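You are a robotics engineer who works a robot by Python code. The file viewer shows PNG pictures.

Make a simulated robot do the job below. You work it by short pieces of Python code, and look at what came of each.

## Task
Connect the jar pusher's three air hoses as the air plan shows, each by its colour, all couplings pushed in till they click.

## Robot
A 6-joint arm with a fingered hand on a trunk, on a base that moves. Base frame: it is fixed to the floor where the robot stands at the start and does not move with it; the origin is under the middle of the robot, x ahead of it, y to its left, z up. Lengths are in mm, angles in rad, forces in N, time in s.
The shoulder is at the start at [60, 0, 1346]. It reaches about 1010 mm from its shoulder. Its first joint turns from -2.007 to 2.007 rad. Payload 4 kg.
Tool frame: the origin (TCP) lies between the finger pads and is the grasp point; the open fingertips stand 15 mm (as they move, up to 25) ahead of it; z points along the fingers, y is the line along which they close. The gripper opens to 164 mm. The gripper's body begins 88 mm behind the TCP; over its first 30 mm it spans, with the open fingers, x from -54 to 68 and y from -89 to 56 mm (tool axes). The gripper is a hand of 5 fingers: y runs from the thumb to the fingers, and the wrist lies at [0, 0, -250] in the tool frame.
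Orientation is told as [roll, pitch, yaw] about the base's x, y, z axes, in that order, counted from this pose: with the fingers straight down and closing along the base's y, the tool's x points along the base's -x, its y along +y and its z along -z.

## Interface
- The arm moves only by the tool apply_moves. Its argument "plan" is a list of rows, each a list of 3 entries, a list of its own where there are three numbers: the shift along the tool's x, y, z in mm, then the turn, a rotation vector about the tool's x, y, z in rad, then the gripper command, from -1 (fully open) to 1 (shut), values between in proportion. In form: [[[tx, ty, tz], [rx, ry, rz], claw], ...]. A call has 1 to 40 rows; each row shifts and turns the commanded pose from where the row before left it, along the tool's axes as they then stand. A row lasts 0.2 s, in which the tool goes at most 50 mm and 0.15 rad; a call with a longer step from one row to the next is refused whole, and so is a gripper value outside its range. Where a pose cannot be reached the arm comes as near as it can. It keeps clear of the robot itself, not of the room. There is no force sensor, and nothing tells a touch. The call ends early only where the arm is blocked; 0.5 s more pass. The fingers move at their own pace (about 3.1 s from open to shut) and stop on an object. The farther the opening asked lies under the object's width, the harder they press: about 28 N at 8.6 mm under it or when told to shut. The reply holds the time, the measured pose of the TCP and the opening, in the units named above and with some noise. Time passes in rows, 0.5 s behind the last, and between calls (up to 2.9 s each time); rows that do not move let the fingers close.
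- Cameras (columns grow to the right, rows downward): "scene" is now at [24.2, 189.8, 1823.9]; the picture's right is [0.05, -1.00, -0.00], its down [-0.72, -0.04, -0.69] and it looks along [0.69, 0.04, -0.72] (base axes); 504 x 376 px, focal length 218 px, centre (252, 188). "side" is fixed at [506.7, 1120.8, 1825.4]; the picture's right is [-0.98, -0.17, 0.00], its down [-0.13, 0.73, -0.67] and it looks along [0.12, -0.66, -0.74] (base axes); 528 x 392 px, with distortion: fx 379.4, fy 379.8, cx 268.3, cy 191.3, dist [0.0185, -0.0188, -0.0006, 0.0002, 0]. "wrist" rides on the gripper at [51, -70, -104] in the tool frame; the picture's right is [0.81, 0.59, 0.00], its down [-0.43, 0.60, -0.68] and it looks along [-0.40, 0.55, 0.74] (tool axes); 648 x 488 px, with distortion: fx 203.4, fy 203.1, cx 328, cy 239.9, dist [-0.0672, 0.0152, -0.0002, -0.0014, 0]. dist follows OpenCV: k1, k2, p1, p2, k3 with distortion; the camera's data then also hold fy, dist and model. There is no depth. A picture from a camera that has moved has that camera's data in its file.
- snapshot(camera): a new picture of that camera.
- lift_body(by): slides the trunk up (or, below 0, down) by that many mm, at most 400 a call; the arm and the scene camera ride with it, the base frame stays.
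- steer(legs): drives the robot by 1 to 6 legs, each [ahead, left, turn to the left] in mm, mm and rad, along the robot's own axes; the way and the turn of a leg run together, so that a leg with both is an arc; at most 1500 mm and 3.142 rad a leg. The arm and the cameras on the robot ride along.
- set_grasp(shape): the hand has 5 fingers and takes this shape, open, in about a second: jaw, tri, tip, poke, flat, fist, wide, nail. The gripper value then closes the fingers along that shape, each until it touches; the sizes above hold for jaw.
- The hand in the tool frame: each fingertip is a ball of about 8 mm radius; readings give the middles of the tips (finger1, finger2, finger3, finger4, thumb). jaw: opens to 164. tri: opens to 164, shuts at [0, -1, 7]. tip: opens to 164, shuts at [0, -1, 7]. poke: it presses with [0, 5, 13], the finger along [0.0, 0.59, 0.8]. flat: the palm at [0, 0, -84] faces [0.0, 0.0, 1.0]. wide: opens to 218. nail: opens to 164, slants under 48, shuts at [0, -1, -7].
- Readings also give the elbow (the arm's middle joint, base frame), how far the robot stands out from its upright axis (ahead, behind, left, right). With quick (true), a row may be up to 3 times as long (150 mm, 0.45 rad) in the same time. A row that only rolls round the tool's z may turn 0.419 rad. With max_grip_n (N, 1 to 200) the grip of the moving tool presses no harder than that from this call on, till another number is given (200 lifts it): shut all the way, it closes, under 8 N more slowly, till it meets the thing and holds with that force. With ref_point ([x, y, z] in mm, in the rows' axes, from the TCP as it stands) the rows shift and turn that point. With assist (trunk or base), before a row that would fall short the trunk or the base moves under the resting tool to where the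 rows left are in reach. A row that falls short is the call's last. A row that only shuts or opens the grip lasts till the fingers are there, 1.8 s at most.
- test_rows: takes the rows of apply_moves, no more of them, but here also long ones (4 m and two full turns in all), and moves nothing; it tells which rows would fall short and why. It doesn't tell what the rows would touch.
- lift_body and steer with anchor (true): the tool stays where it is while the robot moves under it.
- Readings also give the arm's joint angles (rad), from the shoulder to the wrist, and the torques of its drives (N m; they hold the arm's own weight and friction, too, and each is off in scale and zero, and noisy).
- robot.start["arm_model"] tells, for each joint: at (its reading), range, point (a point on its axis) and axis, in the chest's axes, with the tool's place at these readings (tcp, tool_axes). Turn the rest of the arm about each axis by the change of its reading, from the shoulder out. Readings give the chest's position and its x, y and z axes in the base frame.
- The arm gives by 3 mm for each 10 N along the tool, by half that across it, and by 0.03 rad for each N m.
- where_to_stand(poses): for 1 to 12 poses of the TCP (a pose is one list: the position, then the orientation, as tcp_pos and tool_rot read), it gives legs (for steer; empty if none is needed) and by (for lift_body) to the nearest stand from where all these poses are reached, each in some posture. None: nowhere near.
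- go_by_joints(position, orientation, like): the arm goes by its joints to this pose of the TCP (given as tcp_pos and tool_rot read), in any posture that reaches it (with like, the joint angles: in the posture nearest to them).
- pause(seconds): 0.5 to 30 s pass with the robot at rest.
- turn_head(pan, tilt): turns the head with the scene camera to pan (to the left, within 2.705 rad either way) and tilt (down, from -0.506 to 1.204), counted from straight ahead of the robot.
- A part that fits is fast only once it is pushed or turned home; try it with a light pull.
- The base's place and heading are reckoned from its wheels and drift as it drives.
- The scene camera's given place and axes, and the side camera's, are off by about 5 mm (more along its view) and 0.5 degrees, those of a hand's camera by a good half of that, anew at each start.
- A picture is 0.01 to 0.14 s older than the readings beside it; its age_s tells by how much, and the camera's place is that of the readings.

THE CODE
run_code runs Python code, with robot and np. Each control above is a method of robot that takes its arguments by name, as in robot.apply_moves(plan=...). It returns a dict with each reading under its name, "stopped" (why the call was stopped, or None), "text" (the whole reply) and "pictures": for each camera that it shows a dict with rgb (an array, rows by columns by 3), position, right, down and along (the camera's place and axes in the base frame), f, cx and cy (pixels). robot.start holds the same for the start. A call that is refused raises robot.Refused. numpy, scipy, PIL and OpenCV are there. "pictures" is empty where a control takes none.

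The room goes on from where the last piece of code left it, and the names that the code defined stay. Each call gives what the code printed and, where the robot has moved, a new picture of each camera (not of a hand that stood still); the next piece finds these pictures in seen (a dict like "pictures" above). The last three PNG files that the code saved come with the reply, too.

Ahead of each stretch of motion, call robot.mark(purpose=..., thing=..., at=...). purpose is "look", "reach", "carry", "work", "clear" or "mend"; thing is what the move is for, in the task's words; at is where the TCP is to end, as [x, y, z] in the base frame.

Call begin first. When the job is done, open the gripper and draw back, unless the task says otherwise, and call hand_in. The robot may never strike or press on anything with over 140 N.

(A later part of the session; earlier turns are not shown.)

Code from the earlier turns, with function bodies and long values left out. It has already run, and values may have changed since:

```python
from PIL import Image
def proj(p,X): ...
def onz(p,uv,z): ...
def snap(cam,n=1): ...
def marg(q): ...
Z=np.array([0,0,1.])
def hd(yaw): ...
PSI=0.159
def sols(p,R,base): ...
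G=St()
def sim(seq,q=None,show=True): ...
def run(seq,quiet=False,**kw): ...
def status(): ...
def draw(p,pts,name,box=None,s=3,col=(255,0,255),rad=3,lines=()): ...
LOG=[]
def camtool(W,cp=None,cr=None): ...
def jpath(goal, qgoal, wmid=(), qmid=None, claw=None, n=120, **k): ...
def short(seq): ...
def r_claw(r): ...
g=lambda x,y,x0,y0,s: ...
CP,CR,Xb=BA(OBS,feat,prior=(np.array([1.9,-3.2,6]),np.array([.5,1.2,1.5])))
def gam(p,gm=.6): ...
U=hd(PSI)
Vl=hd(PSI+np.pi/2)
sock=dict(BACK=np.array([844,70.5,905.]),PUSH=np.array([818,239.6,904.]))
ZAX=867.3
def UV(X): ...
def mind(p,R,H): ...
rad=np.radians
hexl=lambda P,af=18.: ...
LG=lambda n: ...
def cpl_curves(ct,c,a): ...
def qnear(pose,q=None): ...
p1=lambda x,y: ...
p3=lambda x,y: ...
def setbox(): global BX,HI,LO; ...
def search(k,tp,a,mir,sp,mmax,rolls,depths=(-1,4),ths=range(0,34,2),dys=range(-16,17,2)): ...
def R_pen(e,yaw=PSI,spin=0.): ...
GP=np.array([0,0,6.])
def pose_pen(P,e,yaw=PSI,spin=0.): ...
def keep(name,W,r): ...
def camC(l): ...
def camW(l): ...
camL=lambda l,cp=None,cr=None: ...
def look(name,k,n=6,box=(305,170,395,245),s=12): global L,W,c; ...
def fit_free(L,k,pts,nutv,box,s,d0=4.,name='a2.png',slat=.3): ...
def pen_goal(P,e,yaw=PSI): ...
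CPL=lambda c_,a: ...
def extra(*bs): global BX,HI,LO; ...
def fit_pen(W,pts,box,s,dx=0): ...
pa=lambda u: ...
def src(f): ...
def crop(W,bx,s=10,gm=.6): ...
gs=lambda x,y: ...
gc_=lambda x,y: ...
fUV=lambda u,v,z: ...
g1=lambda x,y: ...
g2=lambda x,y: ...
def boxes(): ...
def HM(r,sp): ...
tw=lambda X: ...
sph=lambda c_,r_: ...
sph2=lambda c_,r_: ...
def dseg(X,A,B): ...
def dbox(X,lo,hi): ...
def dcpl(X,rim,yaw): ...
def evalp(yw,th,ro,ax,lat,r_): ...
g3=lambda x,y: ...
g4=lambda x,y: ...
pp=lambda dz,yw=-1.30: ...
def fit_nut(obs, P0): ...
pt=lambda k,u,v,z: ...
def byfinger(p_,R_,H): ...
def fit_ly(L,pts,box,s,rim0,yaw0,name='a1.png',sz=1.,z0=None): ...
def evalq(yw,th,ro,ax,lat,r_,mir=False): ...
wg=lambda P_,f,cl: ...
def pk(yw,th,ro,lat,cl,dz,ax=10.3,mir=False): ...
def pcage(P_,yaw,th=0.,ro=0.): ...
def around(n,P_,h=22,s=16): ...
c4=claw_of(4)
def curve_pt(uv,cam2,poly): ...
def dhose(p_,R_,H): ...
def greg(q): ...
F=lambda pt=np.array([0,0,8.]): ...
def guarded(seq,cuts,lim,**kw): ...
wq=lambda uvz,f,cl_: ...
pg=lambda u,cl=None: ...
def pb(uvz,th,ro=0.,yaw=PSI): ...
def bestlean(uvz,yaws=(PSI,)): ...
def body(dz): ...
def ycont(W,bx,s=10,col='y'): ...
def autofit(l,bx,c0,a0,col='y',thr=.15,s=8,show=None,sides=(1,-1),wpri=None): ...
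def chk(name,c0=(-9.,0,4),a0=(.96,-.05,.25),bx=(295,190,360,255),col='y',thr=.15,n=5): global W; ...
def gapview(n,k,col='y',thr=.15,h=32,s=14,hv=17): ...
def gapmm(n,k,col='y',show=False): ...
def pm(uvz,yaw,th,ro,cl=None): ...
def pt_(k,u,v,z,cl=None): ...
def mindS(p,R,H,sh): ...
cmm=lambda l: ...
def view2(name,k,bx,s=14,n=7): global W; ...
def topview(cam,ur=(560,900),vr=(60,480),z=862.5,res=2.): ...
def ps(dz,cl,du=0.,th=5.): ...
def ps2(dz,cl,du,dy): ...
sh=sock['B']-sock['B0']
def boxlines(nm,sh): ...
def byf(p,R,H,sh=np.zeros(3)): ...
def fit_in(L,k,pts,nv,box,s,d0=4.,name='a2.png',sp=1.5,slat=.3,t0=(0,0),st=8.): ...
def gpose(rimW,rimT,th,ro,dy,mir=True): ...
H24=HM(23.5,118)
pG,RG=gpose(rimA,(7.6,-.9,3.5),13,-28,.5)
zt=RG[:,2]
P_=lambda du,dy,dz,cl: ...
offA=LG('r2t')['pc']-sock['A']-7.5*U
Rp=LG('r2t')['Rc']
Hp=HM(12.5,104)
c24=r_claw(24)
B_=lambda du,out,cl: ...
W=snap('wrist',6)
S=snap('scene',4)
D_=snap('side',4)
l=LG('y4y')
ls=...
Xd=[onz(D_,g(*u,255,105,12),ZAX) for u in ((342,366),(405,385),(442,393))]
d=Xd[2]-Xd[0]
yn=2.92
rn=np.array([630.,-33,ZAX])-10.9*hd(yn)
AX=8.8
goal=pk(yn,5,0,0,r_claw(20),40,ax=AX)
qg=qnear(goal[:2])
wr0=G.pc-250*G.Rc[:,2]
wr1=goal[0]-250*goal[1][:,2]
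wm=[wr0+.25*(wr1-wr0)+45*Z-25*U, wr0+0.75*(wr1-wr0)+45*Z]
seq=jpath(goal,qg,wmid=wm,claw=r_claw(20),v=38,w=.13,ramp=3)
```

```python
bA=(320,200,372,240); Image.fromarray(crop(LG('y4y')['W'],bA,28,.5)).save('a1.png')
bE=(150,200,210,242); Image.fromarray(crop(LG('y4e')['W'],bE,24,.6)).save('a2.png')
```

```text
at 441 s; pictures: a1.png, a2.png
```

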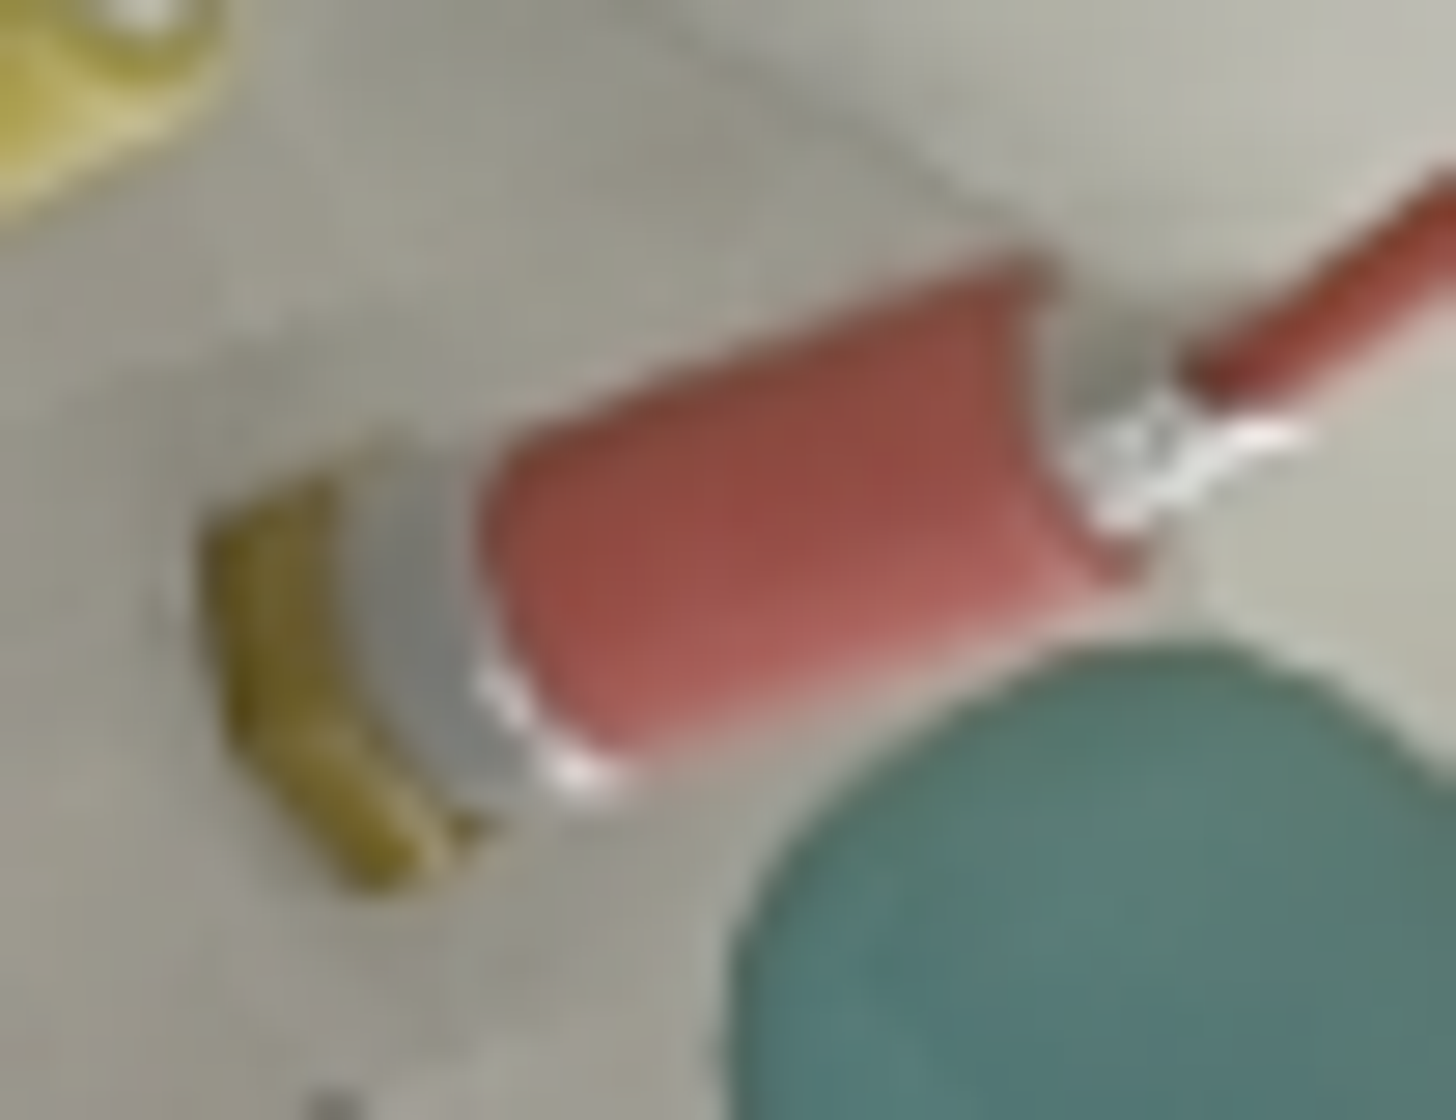

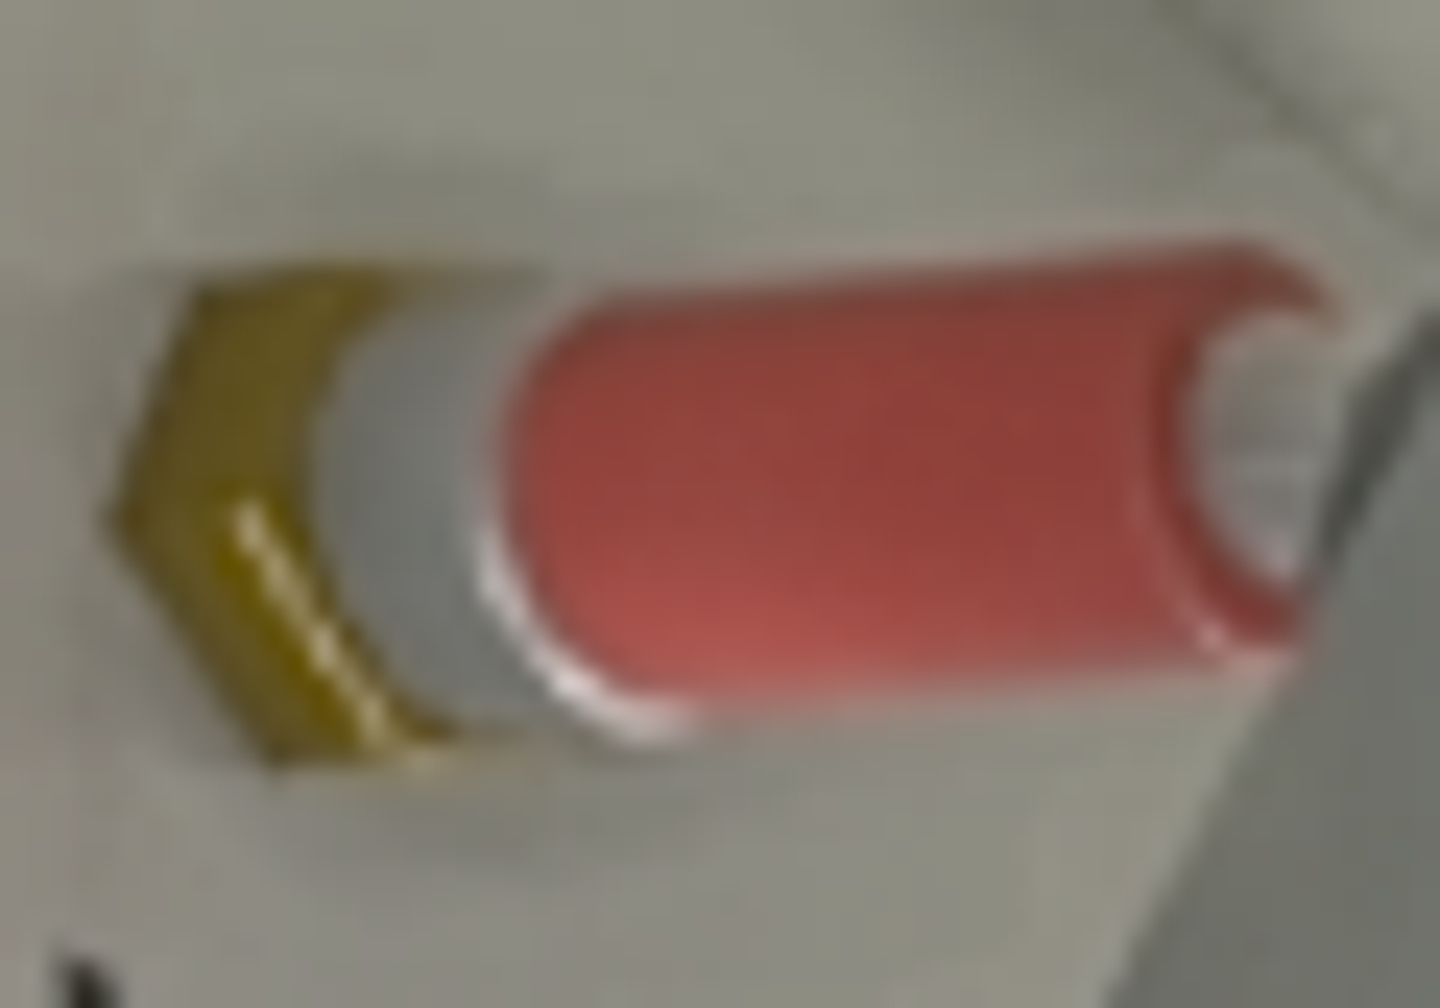

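```python
status()
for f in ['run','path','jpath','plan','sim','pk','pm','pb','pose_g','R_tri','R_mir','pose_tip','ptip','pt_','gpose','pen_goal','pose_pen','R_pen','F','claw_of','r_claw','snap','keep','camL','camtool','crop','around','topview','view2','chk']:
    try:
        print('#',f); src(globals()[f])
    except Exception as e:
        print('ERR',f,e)
```

```text
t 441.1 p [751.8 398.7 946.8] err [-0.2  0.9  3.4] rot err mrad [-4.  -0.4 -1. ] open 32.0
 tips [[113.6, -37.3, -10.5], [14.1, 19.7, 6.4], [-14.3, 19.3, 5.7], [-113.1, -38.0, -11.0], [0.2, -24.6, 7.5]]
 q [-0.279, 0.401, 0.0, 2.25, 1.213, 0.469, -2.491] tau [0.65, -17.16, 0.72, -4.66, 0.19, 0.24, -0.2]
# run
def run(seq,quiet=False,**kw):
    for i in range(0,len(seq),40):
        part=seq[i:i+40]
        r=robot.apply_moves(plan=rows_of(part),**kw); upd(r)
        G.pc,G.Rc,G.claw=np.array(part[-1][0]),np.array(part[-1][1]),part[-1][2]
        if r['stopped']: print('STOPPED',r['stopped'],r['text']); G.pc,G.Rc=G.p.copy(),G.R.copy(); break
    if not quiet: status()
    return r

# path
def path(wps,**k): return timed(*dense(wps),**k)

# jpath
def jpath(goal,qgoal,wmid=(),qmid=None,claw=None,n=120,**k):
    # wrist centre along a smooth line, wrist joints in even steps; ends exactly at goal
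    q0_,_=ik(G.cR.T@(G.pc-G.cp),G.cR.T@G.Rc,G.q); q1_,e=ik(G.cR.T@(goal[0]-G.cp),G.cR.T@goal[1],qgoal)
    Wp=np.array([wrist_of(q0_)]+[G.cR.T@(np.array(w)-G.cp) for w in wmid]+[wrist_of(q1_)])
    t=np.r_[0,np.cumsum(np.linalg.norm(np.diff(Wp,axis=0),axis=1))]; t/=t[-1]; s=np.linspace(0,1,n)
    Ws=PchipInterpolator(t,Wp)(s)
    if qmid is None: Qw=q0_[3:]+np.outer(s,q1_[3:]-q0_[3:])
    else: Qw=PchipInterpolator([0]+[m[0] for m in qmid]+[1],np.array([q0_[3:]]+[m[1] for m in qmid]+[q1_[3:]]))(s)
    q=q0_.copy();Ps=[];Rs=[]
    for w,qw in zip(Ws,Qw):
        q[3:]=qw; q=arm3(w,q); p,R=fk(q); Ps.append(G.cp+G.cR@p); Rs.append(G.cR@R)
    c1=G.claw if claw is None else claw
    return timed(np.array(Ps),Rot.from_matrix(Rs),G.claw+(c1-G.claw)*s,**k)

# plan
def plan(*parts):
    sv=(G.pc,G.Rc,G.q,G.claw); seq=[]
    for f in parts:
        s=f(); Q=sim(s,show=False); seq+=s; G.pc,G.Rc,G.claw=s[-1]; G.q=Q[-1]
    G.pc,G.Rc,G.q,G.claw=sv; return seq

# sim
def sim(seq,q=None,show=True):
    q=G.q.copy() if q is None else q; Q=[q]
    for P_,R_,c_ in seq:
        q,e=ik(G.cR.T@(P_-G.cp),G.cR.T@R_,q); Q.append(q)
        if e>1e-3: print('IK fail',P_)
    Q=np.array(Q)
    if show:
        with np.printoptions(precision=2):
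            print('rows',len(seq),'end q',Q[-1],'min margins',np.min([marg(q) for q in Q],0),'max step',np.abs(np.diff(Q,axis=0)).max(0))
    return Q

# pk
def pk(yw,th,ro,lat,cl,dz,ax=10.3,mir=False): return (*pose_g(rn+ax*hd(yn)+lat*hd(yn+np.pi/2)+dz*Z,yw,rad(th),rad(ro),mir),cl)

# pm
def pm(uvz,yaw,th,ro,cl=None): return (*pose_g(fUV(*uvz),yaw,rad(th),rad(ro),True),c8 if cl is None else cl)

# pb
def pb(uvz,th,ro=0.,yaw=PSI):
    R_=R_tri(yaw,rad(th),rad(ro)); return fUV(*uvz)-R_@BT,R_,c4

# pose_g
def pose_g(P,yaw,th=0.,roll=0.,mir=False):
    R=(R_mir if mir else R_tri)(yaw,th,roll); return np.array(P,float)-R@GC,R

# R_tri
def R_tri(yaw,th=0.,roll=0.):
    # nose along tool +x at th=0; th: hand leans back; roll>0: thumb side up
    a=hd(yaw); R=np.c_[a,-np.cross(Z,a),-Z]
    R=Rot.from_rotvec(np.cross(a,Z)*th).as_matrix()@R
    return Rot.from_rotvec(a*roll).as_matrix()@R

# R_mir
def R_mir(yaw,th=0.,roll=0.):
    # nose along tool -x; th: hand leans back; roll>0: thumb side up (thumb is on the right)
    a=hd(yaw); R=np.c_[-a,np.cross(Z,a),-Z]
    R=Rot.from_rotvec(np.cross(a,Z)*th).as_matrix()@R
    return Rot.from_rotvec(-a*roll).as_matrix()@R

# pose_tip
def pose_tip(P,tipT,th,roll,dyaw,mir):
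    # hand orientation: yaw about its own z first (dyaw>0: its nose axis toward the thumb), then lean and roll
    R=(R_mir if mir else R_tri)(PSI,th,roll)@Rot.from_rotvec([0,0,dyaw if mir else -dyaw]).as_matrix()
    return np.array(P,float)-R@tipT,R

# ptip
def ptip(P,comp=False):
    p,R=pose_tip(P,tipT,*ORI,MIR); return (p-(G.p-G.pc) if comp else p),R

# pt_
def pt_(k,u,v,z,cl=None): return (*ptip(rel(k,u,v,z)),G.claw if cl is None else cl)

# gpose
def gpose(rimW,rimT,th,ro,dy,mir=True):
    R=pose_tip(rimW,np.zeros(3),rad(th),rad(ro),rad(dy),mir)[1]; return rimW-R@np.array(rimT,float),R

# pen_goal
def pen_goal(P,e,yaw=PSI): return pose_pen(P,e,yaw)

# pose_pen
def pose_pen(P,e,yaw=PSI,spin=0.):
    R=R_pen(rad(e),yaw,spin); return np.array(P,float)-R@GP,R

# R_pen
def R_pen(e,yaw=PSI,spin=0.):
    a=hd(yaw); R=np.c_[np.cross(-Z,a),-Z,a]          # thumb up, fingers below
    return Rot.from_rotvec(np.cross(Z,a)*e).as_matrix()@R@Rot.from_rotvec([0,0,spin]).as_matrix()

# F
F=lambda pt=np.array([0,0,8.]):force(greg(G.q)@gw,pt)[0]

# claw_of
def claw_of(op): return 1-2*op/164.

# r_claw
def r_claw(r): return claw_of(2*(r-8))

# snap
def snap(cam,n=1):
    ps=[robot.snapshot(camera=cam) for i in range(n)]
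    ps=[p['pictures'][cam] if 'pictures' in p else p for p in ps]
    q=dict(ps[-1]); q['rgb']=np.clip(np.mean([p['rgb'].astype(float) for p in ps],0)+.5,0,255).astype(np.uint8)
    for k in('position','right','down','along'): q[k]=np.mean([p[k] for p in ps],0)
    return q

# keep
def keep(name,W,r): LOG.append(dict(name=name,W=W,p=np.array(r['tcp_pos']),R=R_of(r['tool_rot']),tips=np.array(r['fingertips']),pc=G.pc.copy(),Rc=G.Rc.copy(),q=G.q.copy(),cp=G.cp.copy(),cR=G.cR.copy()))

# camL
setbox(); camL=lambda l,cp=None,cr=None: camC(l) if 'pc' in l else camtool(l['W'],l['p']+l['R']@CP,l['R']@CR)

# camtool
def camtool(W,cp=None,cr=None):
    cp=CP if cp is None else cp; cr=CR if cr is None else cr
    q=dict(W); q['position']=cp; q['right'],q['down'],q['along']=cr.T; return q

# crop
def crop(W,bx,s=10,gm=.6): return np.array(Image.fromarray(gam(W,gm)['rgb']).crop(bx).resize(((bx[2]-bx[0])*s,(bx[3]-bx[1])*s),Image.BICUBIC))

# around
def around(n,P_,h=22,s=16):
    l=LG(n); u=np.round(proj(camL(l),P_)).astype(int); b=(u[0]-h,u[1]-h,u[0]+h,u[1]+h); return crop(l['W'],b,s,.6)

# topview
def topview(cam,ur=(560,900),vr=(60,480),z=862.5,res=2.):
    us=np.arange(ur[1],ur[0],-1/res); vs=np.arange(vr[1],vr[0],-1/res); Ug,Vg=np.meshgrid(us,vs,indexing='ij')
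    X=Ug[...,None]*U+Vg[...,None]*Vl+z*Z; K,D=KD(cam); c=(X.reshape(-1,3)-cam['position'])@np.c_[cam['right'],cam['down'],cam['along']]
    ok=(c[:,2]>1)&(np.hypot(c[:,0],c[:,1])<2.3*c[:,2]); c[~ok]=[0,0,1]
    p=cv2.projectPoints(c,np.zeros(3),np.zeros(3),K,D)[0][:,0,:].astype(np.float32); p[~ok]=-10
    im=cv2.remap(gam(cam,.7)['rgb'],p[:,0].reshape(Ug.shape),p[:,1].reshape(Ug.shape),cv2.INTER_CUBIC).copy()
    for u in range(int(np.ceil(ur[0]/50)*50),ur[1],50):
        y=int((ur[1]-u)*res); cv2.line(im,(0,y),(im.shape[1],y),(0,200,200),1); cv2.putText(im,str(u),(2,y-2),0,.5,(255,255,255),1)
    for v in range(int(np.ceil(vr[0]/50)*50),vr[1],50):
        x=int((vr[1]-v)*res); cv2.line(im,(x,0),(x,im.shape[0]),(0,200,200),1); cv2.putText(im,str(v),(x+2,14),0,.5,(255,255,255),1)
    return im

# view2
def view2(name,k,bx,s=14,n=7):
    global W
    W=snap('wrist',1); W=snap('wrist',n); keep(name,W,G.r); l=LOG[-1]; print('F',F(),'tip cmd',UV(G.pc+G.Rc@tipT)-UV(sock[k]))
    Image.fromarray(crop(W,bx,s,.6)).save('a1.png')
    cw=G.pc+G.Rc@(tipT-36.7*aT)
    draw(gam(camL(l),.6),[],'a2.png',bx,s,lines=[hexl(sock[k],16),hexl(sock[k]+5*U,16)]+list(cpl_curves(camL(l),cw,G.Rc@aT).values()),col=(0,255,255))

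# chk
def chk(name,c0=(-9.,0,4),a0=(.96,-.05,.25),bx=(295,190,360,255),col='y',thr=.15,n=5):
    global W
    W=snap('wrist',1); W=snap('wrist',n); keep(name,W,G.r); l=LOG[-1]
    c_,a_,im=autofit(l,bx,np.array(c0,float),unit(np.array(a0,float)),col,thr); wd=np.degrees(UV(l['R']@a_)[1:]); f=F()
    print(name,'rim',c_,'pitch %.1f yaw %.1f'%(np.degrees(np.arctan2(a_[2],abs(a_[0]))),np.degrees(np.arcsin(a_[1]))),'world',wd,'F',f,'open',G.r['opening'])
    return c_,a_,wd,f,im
at 441 s; pictures: none, as the robot has not moved
```

```python
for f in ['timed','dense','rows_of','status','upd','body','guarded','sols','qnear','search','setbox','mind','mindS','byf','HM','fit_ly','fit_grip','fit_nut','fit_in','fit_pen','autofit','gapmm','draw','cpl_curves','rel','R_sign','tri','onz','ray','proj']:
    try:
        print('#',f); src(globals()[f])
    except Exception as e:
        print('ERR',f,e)
Sd=snap('side',4); Sc=snap('scene',4); Wn=snap('wrist',3)
Image.fromarray(gam(Sd,.7)['rgb']).resize((1584,1176),Image.BICUBIC).save('a1.png')
Image.fromarray(gam(Sc,.7)['rgb']).resize((1512,1128),Image.BICUBIC).save('a2.png')
Image.fromarray(gam(Wn,.7)['rgb']).resize((1296,976),Image.BICUBIC).save('a3.png')
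```

```text
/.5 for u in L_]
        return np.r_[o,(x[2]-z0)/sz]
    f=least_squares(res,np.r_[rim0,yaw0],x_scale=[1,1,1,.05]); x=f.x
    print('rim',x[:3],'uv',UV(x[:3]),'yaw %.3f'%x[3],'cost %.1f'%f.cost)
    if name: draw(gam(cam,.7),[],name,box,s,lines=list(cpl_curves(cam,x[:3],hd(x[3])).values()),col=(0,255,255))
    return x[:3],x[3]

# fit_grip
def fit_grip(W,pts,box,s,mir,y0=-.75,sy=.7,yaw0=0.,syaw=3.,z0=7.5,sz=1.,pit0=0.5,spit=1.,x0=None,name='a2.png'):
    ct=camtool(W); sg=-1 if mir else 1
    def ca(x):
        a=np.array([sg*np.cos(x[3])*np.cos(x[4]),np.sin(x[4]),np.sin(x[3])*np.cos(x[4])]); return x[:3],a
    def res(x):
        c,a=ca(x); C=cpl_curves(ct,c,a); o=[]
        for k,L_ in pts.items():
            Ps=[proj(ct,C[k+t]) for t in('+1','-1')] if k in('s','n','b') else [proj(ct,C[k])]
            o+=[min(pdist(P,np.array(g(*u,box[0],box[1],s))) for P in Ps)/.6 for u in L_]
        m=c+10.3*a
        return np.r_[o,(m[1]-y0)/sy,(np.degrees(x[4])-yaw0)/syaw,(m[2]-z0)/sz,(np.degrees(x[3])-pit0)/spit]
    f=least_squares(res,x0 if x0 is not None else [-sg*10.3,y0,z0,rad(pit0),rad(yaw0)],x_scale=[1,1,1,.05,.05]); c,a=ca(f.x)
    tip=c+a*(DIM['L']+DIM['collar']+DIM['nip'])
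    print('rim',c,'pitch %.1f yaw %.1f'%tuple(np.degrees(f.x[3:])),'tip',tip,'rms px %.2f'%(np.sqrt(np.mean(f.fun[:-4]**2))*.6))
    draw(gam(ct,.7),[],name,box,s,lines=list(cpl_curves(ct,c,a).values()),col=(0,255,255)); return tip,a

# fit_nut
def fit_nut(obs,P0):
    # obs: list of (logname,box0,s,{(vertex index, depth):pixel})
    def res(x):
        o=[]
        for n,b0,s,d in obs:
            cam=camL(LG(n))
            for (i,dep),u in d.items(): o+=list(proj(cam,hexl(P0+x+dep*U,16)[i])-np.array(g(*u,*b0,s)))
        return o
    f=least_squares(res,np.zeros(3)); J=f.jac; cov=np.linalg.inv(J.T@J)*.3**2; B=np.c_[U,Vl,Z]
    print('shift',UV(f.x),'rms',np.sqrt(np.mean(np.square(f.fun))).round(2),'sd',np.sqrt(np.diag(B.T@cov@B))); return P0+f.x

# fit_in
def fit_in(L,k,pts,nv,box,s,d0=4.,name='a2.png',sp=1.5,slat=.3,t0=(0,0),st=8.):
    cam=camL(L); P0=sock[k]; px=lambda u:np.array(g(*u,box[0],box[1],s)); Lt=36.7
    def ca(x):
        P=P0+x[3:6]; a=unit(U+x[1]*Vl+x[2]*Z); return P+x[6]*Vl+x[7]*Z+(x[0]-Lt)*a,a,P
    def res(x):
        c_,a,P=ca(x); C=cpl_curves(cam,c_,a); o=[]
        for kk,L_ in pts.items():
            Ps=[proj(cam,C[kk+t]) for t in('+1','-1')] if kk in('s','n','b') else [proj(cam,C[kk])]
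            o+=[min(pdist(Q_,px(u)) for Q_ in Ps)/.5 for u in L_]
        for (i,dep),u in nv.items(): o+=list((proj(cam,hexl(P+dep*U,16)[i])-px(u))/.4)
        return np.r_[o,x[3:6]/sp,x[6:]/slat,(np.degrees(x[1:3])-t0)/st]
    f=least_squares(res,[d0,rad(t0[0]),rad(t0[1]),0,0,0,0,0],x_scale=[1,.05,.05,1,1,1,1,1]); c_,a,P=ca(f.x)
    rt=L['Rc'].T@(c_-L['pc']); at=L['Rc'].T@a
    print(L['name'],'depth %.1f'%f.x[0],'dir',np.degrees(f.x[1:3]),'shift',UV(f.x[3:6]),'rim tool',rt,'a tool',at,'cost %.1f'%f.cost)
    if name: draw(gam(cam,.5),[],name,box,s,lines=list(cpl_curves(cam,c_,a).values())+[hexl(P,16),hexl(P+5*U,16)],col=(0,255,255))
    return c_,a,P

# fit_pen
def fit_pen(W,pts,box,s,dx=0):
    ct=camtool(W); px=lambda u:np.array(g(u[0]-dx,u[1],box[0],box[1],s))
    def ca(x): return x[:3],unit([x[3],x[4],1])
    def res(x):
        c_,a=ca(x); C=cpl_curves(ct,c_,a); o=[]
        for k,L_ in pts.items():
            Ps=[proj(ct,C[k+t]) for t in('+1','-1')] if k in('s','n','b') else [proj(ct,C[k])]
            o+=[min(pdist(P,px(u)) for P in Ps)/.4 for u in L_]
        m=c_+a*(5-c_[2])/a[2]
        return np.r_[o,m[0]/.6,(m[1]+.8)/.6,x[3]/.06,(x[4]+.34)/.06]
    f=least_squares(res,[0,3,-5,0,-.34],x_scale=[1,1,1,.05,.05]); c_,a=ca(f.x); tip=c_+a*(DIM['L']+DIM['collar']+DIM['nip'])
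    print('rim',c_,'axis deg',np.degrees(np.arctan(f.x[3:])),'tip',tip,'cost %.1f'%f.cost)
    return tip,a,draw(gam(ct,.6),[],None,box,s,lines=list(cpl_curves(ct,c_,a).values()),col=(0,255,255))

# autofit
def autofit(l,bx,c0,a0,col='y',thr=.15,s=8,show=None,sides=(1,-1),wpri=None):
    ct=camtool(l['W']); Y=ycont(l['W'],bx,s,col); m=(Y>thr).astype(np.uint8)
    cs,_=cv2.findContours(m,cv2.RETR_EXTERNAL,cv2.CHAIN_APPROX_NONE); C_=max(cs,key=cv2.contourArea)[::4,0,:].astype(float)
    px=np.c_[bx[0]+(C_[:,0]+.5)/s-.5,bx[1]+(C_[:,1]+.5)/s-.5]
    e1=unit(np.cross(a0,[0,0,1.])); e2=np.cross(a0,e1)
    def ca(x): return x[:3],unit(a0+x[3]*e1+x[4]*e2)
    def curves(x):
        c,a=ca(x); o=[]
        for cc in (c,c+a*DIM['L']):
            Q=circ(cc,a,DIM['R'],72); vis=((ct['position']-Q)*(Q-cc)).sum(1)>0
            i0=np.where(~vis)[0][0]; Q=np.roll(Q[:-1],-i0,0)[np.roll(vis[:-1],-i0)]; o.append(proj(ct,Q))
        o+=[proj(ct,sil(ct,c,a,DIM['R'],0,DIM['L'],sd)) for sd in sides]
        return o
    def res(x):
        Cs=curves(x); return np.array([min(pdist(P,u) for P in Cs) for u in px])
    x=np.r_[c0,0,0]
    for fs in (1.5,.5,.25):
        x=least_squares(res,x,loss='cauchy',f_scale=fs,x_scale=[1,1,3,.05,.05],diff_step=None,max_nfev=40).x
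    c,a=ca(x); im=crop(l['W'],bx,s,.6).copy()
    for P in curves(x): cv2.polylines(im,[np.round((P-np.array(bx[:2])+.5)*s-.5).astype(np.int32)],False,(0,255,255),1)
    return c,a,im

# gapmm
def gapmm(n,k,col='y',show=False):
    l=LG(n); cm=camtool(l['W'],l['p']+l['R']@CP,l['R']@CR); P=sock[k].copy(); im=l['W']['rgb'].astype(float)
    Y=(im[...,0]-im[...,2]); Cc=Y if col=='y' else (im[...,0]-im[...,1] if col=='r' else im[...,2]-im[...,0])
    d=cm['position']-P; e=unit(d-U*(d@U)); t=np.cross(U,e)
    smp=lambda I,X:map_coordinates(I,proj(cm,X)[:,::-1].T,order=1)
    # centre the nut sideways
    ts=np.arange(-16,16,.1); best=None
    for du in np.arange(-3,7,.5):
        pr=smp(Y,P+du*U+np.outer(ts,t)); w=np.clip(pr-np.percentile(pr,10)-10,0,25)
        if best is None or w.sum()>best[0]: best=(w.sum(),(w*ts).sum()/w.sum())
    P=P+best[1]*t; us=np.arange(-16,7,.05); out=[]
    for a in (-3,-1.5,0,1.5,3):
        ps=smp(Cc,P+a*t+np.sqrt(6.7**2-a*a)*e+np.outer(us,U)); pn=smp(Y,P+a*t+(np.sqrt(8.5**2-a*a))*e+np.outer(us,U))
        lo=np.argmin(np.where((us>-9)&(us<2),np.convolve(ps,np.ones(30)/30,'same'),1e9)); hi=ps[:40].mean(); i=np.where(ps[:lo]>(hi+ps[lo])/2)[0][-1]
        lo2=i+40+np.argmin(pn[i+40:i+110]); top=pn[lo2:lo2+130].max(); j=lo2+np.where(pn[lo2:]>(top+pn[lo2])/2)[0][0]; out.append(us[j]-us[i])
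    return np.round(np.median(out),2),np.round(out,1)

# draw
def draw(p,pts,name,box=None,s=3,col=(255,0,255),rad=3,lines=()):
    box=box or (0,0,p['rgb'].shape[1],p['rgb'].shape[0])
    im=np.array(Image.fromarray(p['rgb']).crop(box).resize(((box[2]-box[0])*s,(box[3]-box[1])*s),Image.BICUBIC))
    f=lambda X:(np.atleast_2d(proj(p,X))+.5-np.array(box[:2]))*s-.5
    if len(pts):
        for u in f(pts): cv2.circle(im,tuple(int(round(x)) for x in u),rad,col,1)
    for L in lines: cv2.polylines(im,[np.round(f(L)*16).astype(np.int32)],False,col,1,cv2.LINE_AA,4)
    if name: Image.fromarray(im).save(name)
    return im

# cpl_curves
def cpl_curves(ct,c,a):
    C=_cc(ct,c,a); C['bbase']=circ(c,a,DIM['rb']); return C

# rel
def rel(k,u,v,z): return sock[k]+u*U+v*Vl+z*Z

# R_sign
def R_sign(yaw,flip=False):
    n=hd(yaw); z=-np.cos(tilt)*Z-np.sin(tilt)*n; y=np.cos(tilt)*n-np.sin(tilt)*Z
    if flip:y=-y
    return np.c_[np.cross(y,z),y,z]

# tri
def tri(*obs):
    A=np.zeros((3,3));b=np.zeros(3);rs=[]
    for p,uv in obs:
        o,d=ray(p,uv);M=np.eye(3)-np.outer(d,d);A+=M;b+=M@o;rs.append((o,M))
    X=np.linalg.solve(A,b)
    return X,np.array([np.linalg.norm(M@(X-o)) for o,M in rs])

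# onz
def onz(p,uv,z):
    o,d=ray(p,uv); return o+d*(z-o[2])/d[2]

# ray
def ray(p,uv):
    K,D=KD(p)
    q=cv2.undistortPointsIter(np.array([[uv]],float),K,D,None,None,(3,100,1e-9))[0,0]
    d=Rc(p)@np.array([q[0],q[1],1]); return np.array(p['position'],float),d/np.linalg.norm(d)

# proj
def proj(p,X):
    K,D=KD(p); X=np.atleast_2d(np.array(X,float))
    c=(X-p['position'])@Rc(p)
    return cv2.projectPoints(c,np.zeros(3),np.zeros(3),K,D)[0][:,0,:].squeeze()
at 441 s; pictures: a1.png, a2.png, a3.png
```

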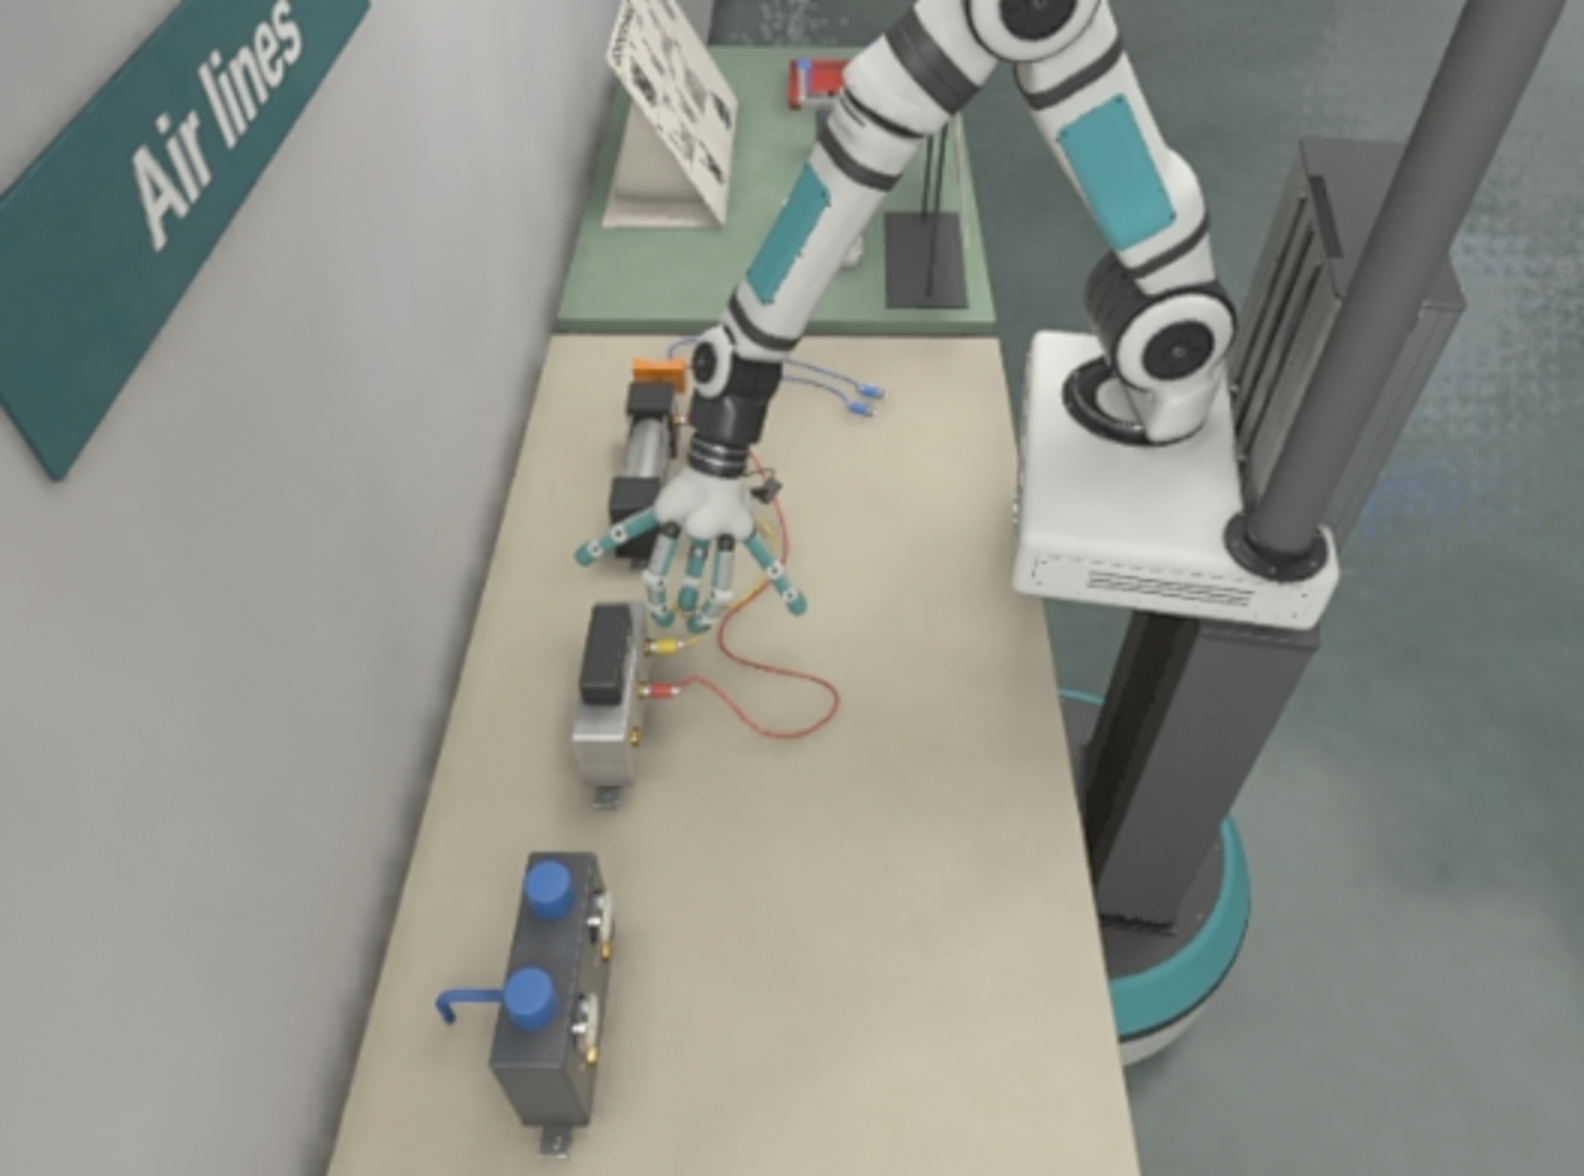

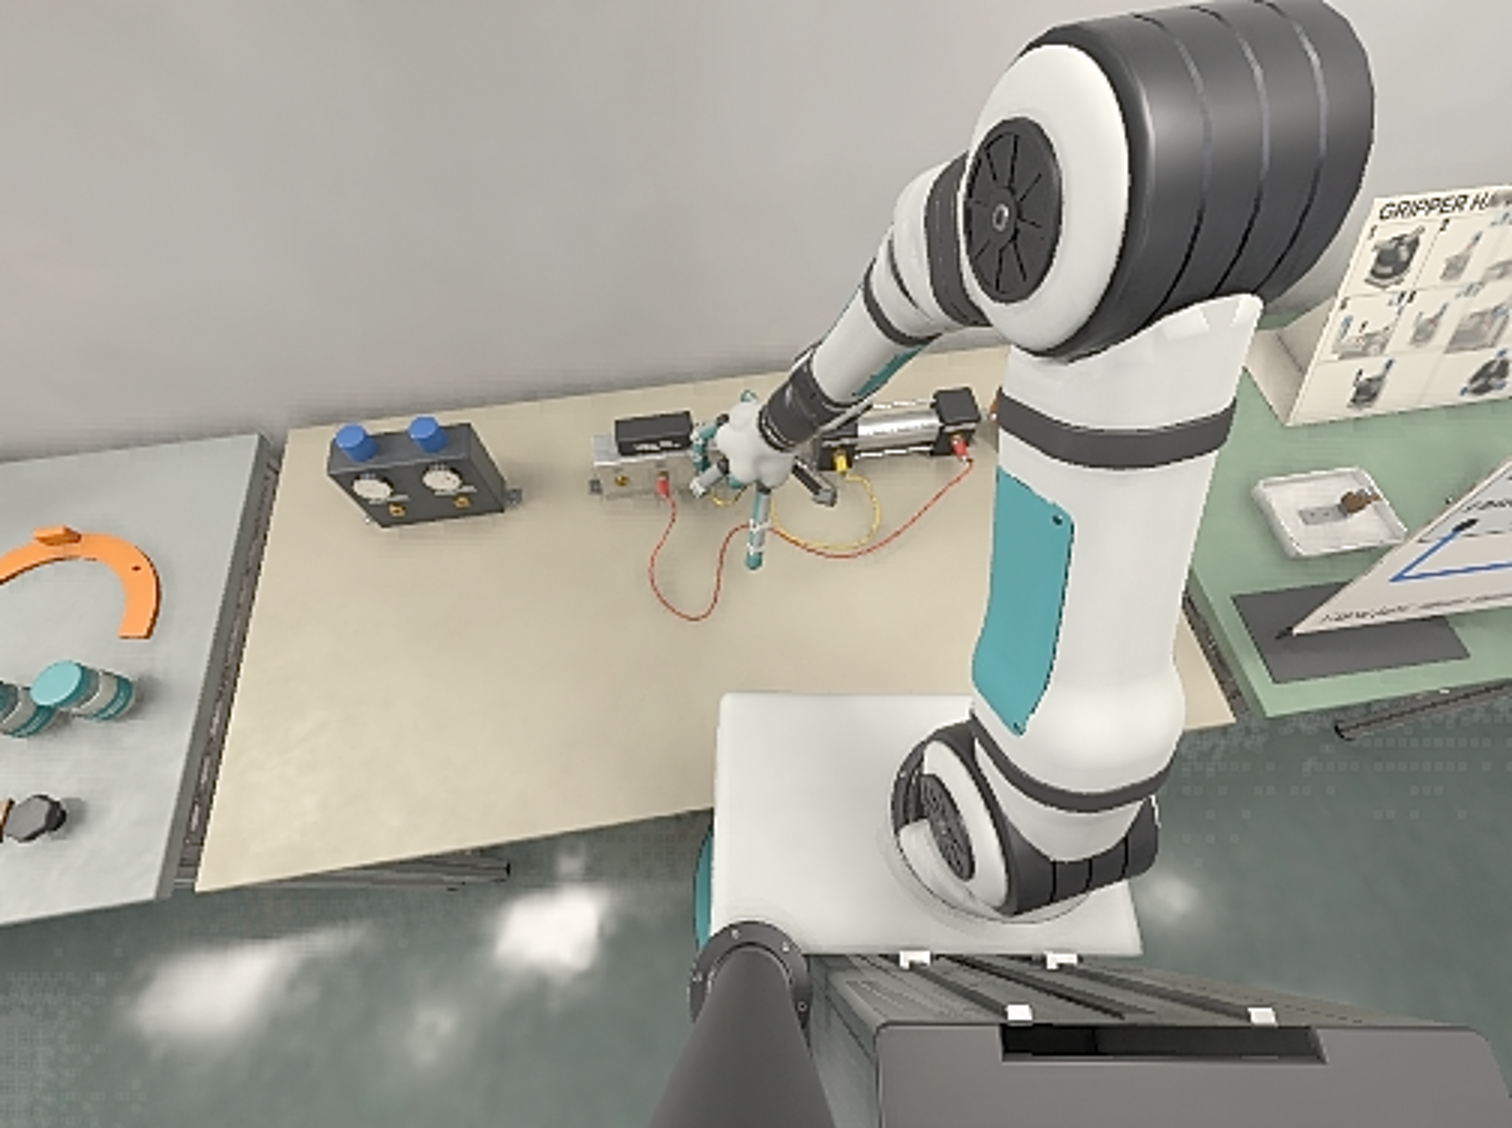

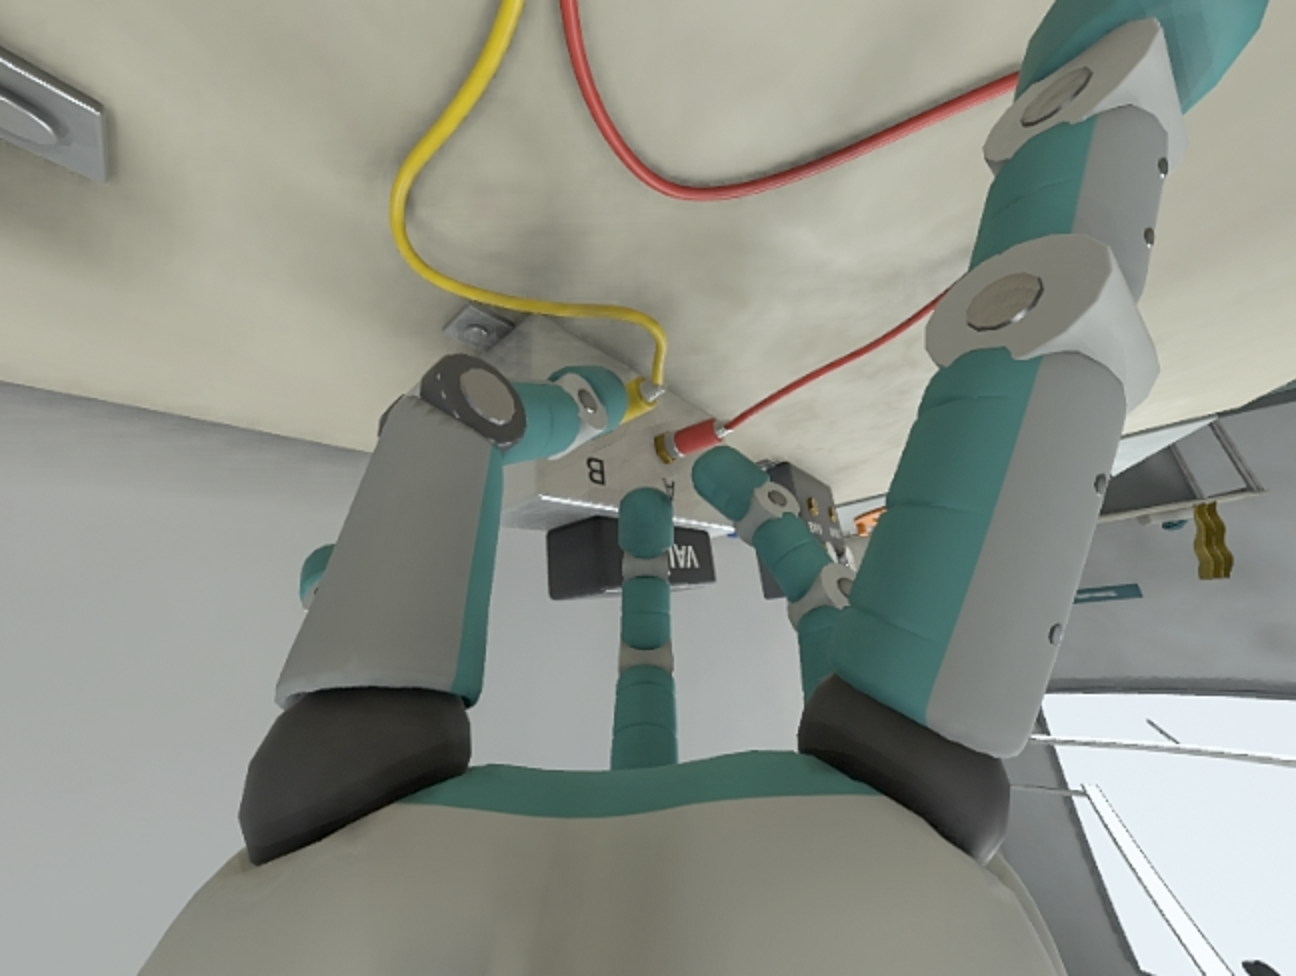

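```python
print([l['name'] for l in LOG])
for l in LOG:
    if l['name'].startswith('r2') and 'pc' in l:
        R=l['Rc']; print(l['name'],UV(l['pc']),'z axis',UV(R[:,2]),'x',UV(R[:,0]),'tips',np.round(l['tips'][[0,1,4]],1).tolist())
print(len(seq)); Q=sim(seq)
for P_,R_,c_ in seq: print(P_,round(c_,2))
```

```text
['w2', 'w3', 'w4', 'w5', 'w6', 'w8', 'w9', 'w10', 'w11', 'w12', 'w13', 'w14', 'w15', 'w16', 'w17', 'w18', 'w19', 'w20', 'w21', 'w23', 'w24', 'w25', 'w26', 'w27', 'w28', 'w30', 'w31', 'w32', 'w33', 'w34', 'w35', 'w36', 'w37', 'w38', 'w39', 'w40', 'w41', 'hold0', 'piv0', 'piv1', 'piv2', 'r1a', 'r1b', 'r1c', 'r1d', 'r1e', 'r1f', 'r1f', 'r1g', 'r1h', 'r1i', 'r1j', 'r1k', 'r1l', 'r1m', 'r1n', 'r1o', 'r1p', 'v1', 'v2', 'r2a', 'r2b', 'r2c', 'r2d', 'r2e', 'r2f', 'r2g', 'r2h', 'r2i', 'r2j', 'r2k', 'r2l', 'r2m', 'r2n', 'r2o', 'r2p', 'r2q', 'r2r', 'r2s', 'r2t', 'r2u', 'r2v', 'r2w', 'y1a', 'y1b', 'y1c', 'y1d', 'y1e', 'y1f', 'y1g', 'y1h', 'y1i', 'y1j', 'y1k', 'y1l', 'y1m', 'y1n', 'y1o', 'y1p', 'y1q', 'y1r', 'y1s', 'y1t', 'y2a', 'y2b', 'y2c', 'y2d', 'y2e', 'y2f', 'y2g', 'y2h', 'y2i', 'y2j', 'y2k', 'y2l', 'y2m', 'y2n', 'y2o', 'y3a', 'y3b', 'y3c', 'y3d4', 'y3d11', 'y3e', 'y3f', 'y3g', 'y3h', 'y3i', 'y3j', 'y3k', 'y3l', 'y3m', 'y4a', 'y4b', 'y4c', 'y4d', 'y4e', 'y4f', 'y4g', 'y4h', 'y4i', 'y4j', 'y4k', 'y4l', 'y4m', 'y4n', 'y4o', 'y4p', 'y4q', 'y4r', 'y4s', 'y4t', 'y4u', 'y4v', 'y4w', 'y4x', 'y4y']
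r2d [690.33 419.49 924.  ] z axis [ 0.12 -0.5  -0.86] x [0.99 0.08 0.1 ] tips [[98.5, -32.3, 1.4], [7.5, 10.0, 4.8], [0.0, -13.8, 6.2]]
r2e [768.13 420.89 916.9 ] z axis [ 0.12 -0.5  -0.86] x [0.99 0.08 0.1 ] tips [[98.5, -32.3, 1.4], [7.5, 10.0, 4.8], [0.0, -13.8, 6.2]]
r2f [811.72 406.   908.2 ] z axis [ 0.1  -0.54 -0.83] x [0.99 0.04 0.1 ] tips [[98.4, -32.9, 0.8], [7.5, 10.0, 4.8], [0.0, -13.8, 6.2]]
r2g [817.91 406.97 910.19] z axis [ 0.1  -0.54 -0.83] x [0.99 0.04 0.1 ] tips [[98.4, -32.6, 0.9], [7.9, 9.6, 5.8], [0.1, -13.4, 4.9]]
r2h [821.71 406.97 909.89] z axis [ 0.1  -0.54 -0.83] x [0.99 0.04 0.1 ] tips [[98.4, -32.6, 0.9], [6.0, 10.1, 5.2], [0.1, -13.4, 4.9]]
r2i [817.51 407.57 910.49] z axis [ 0.1  -0.54 -0.83] x [0.99 0.04 0.1 ] tips [[98.4, -32.6, 0.9], [6.9, 10.1, 5.0], [0.1, -13.4, 4.9]]
r2j [817.51 407.57 910.49] z axis [ 0.1  -0.54 -0.83] x [0.99 0.04 0.1 ] tips [[110.6, -36.2, -9.0], [12.5, 19.1, 5.7], [0.2, -22.3, 5.8]]
r2k [817.51 407.57 910.49] z axis [ 0.1  -0.54 -0.83] x [0.99 0.04 0.1 ] tips [[110.6, -36.2, -9.0], [12.5, 19.1, 5.7], [0.2, -22.3, 5.8]]
r2l [807.3  405.55 948.02] z axis [ 0.91  0.   -0.41] x [ 0. -1. -0.] tips [[112.5, -35.7, -10.2], [16.9, 23.6, 6.6], [-0.4, -29.7, 6.0]]
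r2m [814.34 402.74 901.62] z axis [ 0.91 -0.   -0.42] x [-0. -1.  0.] tips [[112.5, -35.7, -10.2], [20.4, 27.3, 7.5], [-0.6, -32.8, 5.4]]
r2n [814.61 406.24 904.53] z axis [ 0.95  0.   -0.33] x [ 0. -1.  0.] tips [[102.8, -34.2, -1.1], [8.5, 10.8, 4.4], [0.0, -13.8, 5.6]]
r2o [814.61 406.24 904.53] z axis [ 0.95  0.   -0.33] x [ 0. -1.  0.] tips [[97.5, -31.8, 0.5], [7.5, 10.1, 4.7], [0.5, -13.2, 5.2]]
r2p [805.11 365.74 904.53] z axis [ 0.95  0.   -0.33] x [ 0. -1. -0.] tips [[99.6, -32.4, -0.2], [7.5, 10.1, 4.7], [0.5, -13.2, 5.2]]
r2q [818.61 352.04 905.63] z axis [ 0.95  0.   -0.33] x [ 0. -1.  0.] tips [[99.6, -32.4, -0.2], [6.2, 9.8, 5.2], [0.5, -13.2, 5.2]]
r2r [825.61 351.94 905.93] z axis [ 0.95  0.   -0.33] x [ 0. -1.  0.] tips [[99.6, -32.4, -0.2], [7.0, 9.6, 4.5], [0.2, -12.3, 4.1]]
r2s [831.61 351.94 905.93] z axis [ 0.95  0.   -0.33] x [ 0. -1.  0.] tips [[99.6, -32.4, -0.2], [7.0, 9.6, 4.5], [0.2, -12.3, 4.1]]
r2t [833.91 351.94 905.93] z axis [ 0.95  0.   -0.33] x [ 0. -1.  0.] tips [[99.6, -32.4, -0.2], [6.9, 10.7, 5.0], [0.5, -11.4, 5.4]]
r2u [821.11 351.94 905.93] z axis [ 0.95  0.   -0.33] x [ 0. -1.  0.] tips [[99.6, -32.4, -0.2], [7.4, 9.9, 4.9], [0.2, -11.4, 5.0]]
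r2v [818.11 351.94 905.93] z axis [ 0.95  0.   -0.33] x [ 0. -1.  0.] tips [[99.6, -32.4, -0.2], [7.2, 10.4, 6.3], [-0.2, -13.0, 5.5]]
r2w [ 815.93  351.94 1031.11] z axis [ 0.81  0.   -0.59] x [ 0. -1.  0.] tips [[113.6, -36.4, -10.3], [18.1, 25.0, 6.9], [-0.2, -31.2, 7.0]]
16
rows 16 end q [ 0.56  0.37  2.29 -0.05  0.56 -1.87] min margins [1.39 0.49 0.15 1.65 0.85 0.51] max step [0.07 0.07 0.05 0.11 0.01 0.06]
[747.71 390.75 947.13] 0.61
[739.63 376.3  954.61] 0.62
[729.29 353.36 965.04] 0.62
[719.32 319.88 974.72] 0.63
[713.57 284.15 975.76] 0.64
[710.31 248.11 972.43] 0.65
[707.83 211.97 969.51] 0.65
[705.32 175.81 966.9 ] 0.66
[702.25 139.67 964.55] 0.67
[698.14 103.63 962.43] 0.67
[692.45  67.79 960.52] 0.68
[680.66  34.44 953.16] 0.69
[663.05   5.8  939.5 ] 0.7
[648.19 -13.66 927.52] 0.7
[638.03 -26.29 919.33] 0.71
[632.95 -32.64 915.27] 0.71
at 441 s; pictures: none, as the robot has not moved
```

```python
robot.mark(purpose='reach',thing='blue hose coupling',at=[float(x) for x in pk(yn,5,0,0,r_claw(20),-4,ax=AX)[0]])
run(seq)
W=snap('wrist',1); W=snap('wrist',5); keep('b1a',W,G.r); l=LOG[-1]
print(F())
u=proj(camL(l),rn); print(u)
Image.fromarray(gam(W,.7)['rgb']).resize((1296,976),Image.BICUBIC).save('a3.png')
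bx=(int(u[0])-45,int(u[1])-45,int(u[0])+45,int(u[1])+45); print(bx)
Image.fromarray(crop(W,bx,12,.7)).save('a1.png')
draw(gam(camL(l),.7),[],'a2.png',bx,12,lines=list(cpl_curves(camL(l),rn,hd(yn)).values()),col=(0,255,255))
```

```text
t 445.2 p [633.5 -30.2 918.8] err [0.6 2.4 3.5] rot err mrad [-0.5 -2.2  3.6] open 24.0
 tips [[113.6, -37.3, -10.5], [11.4, 15.9, 6.2], [-12.6, 15.4, 6.2], [-113.1, -38.0, -11.0], [0.1, -20.3, 6.9]]
 q [0.557, 0.356, 0.0, 2.306, -0.051, 0.562, -1.866] tau [0.26, -15.62, 0.98, -3.9, -0.09, -0.1, -0.15]
[-0.4  -0.27 -1.05]
[310.75 203.95]
(265, 158, 355, 248)
at 445 s; pictures: scene, wrist, side, a3.png, a1.png, a2.png
```

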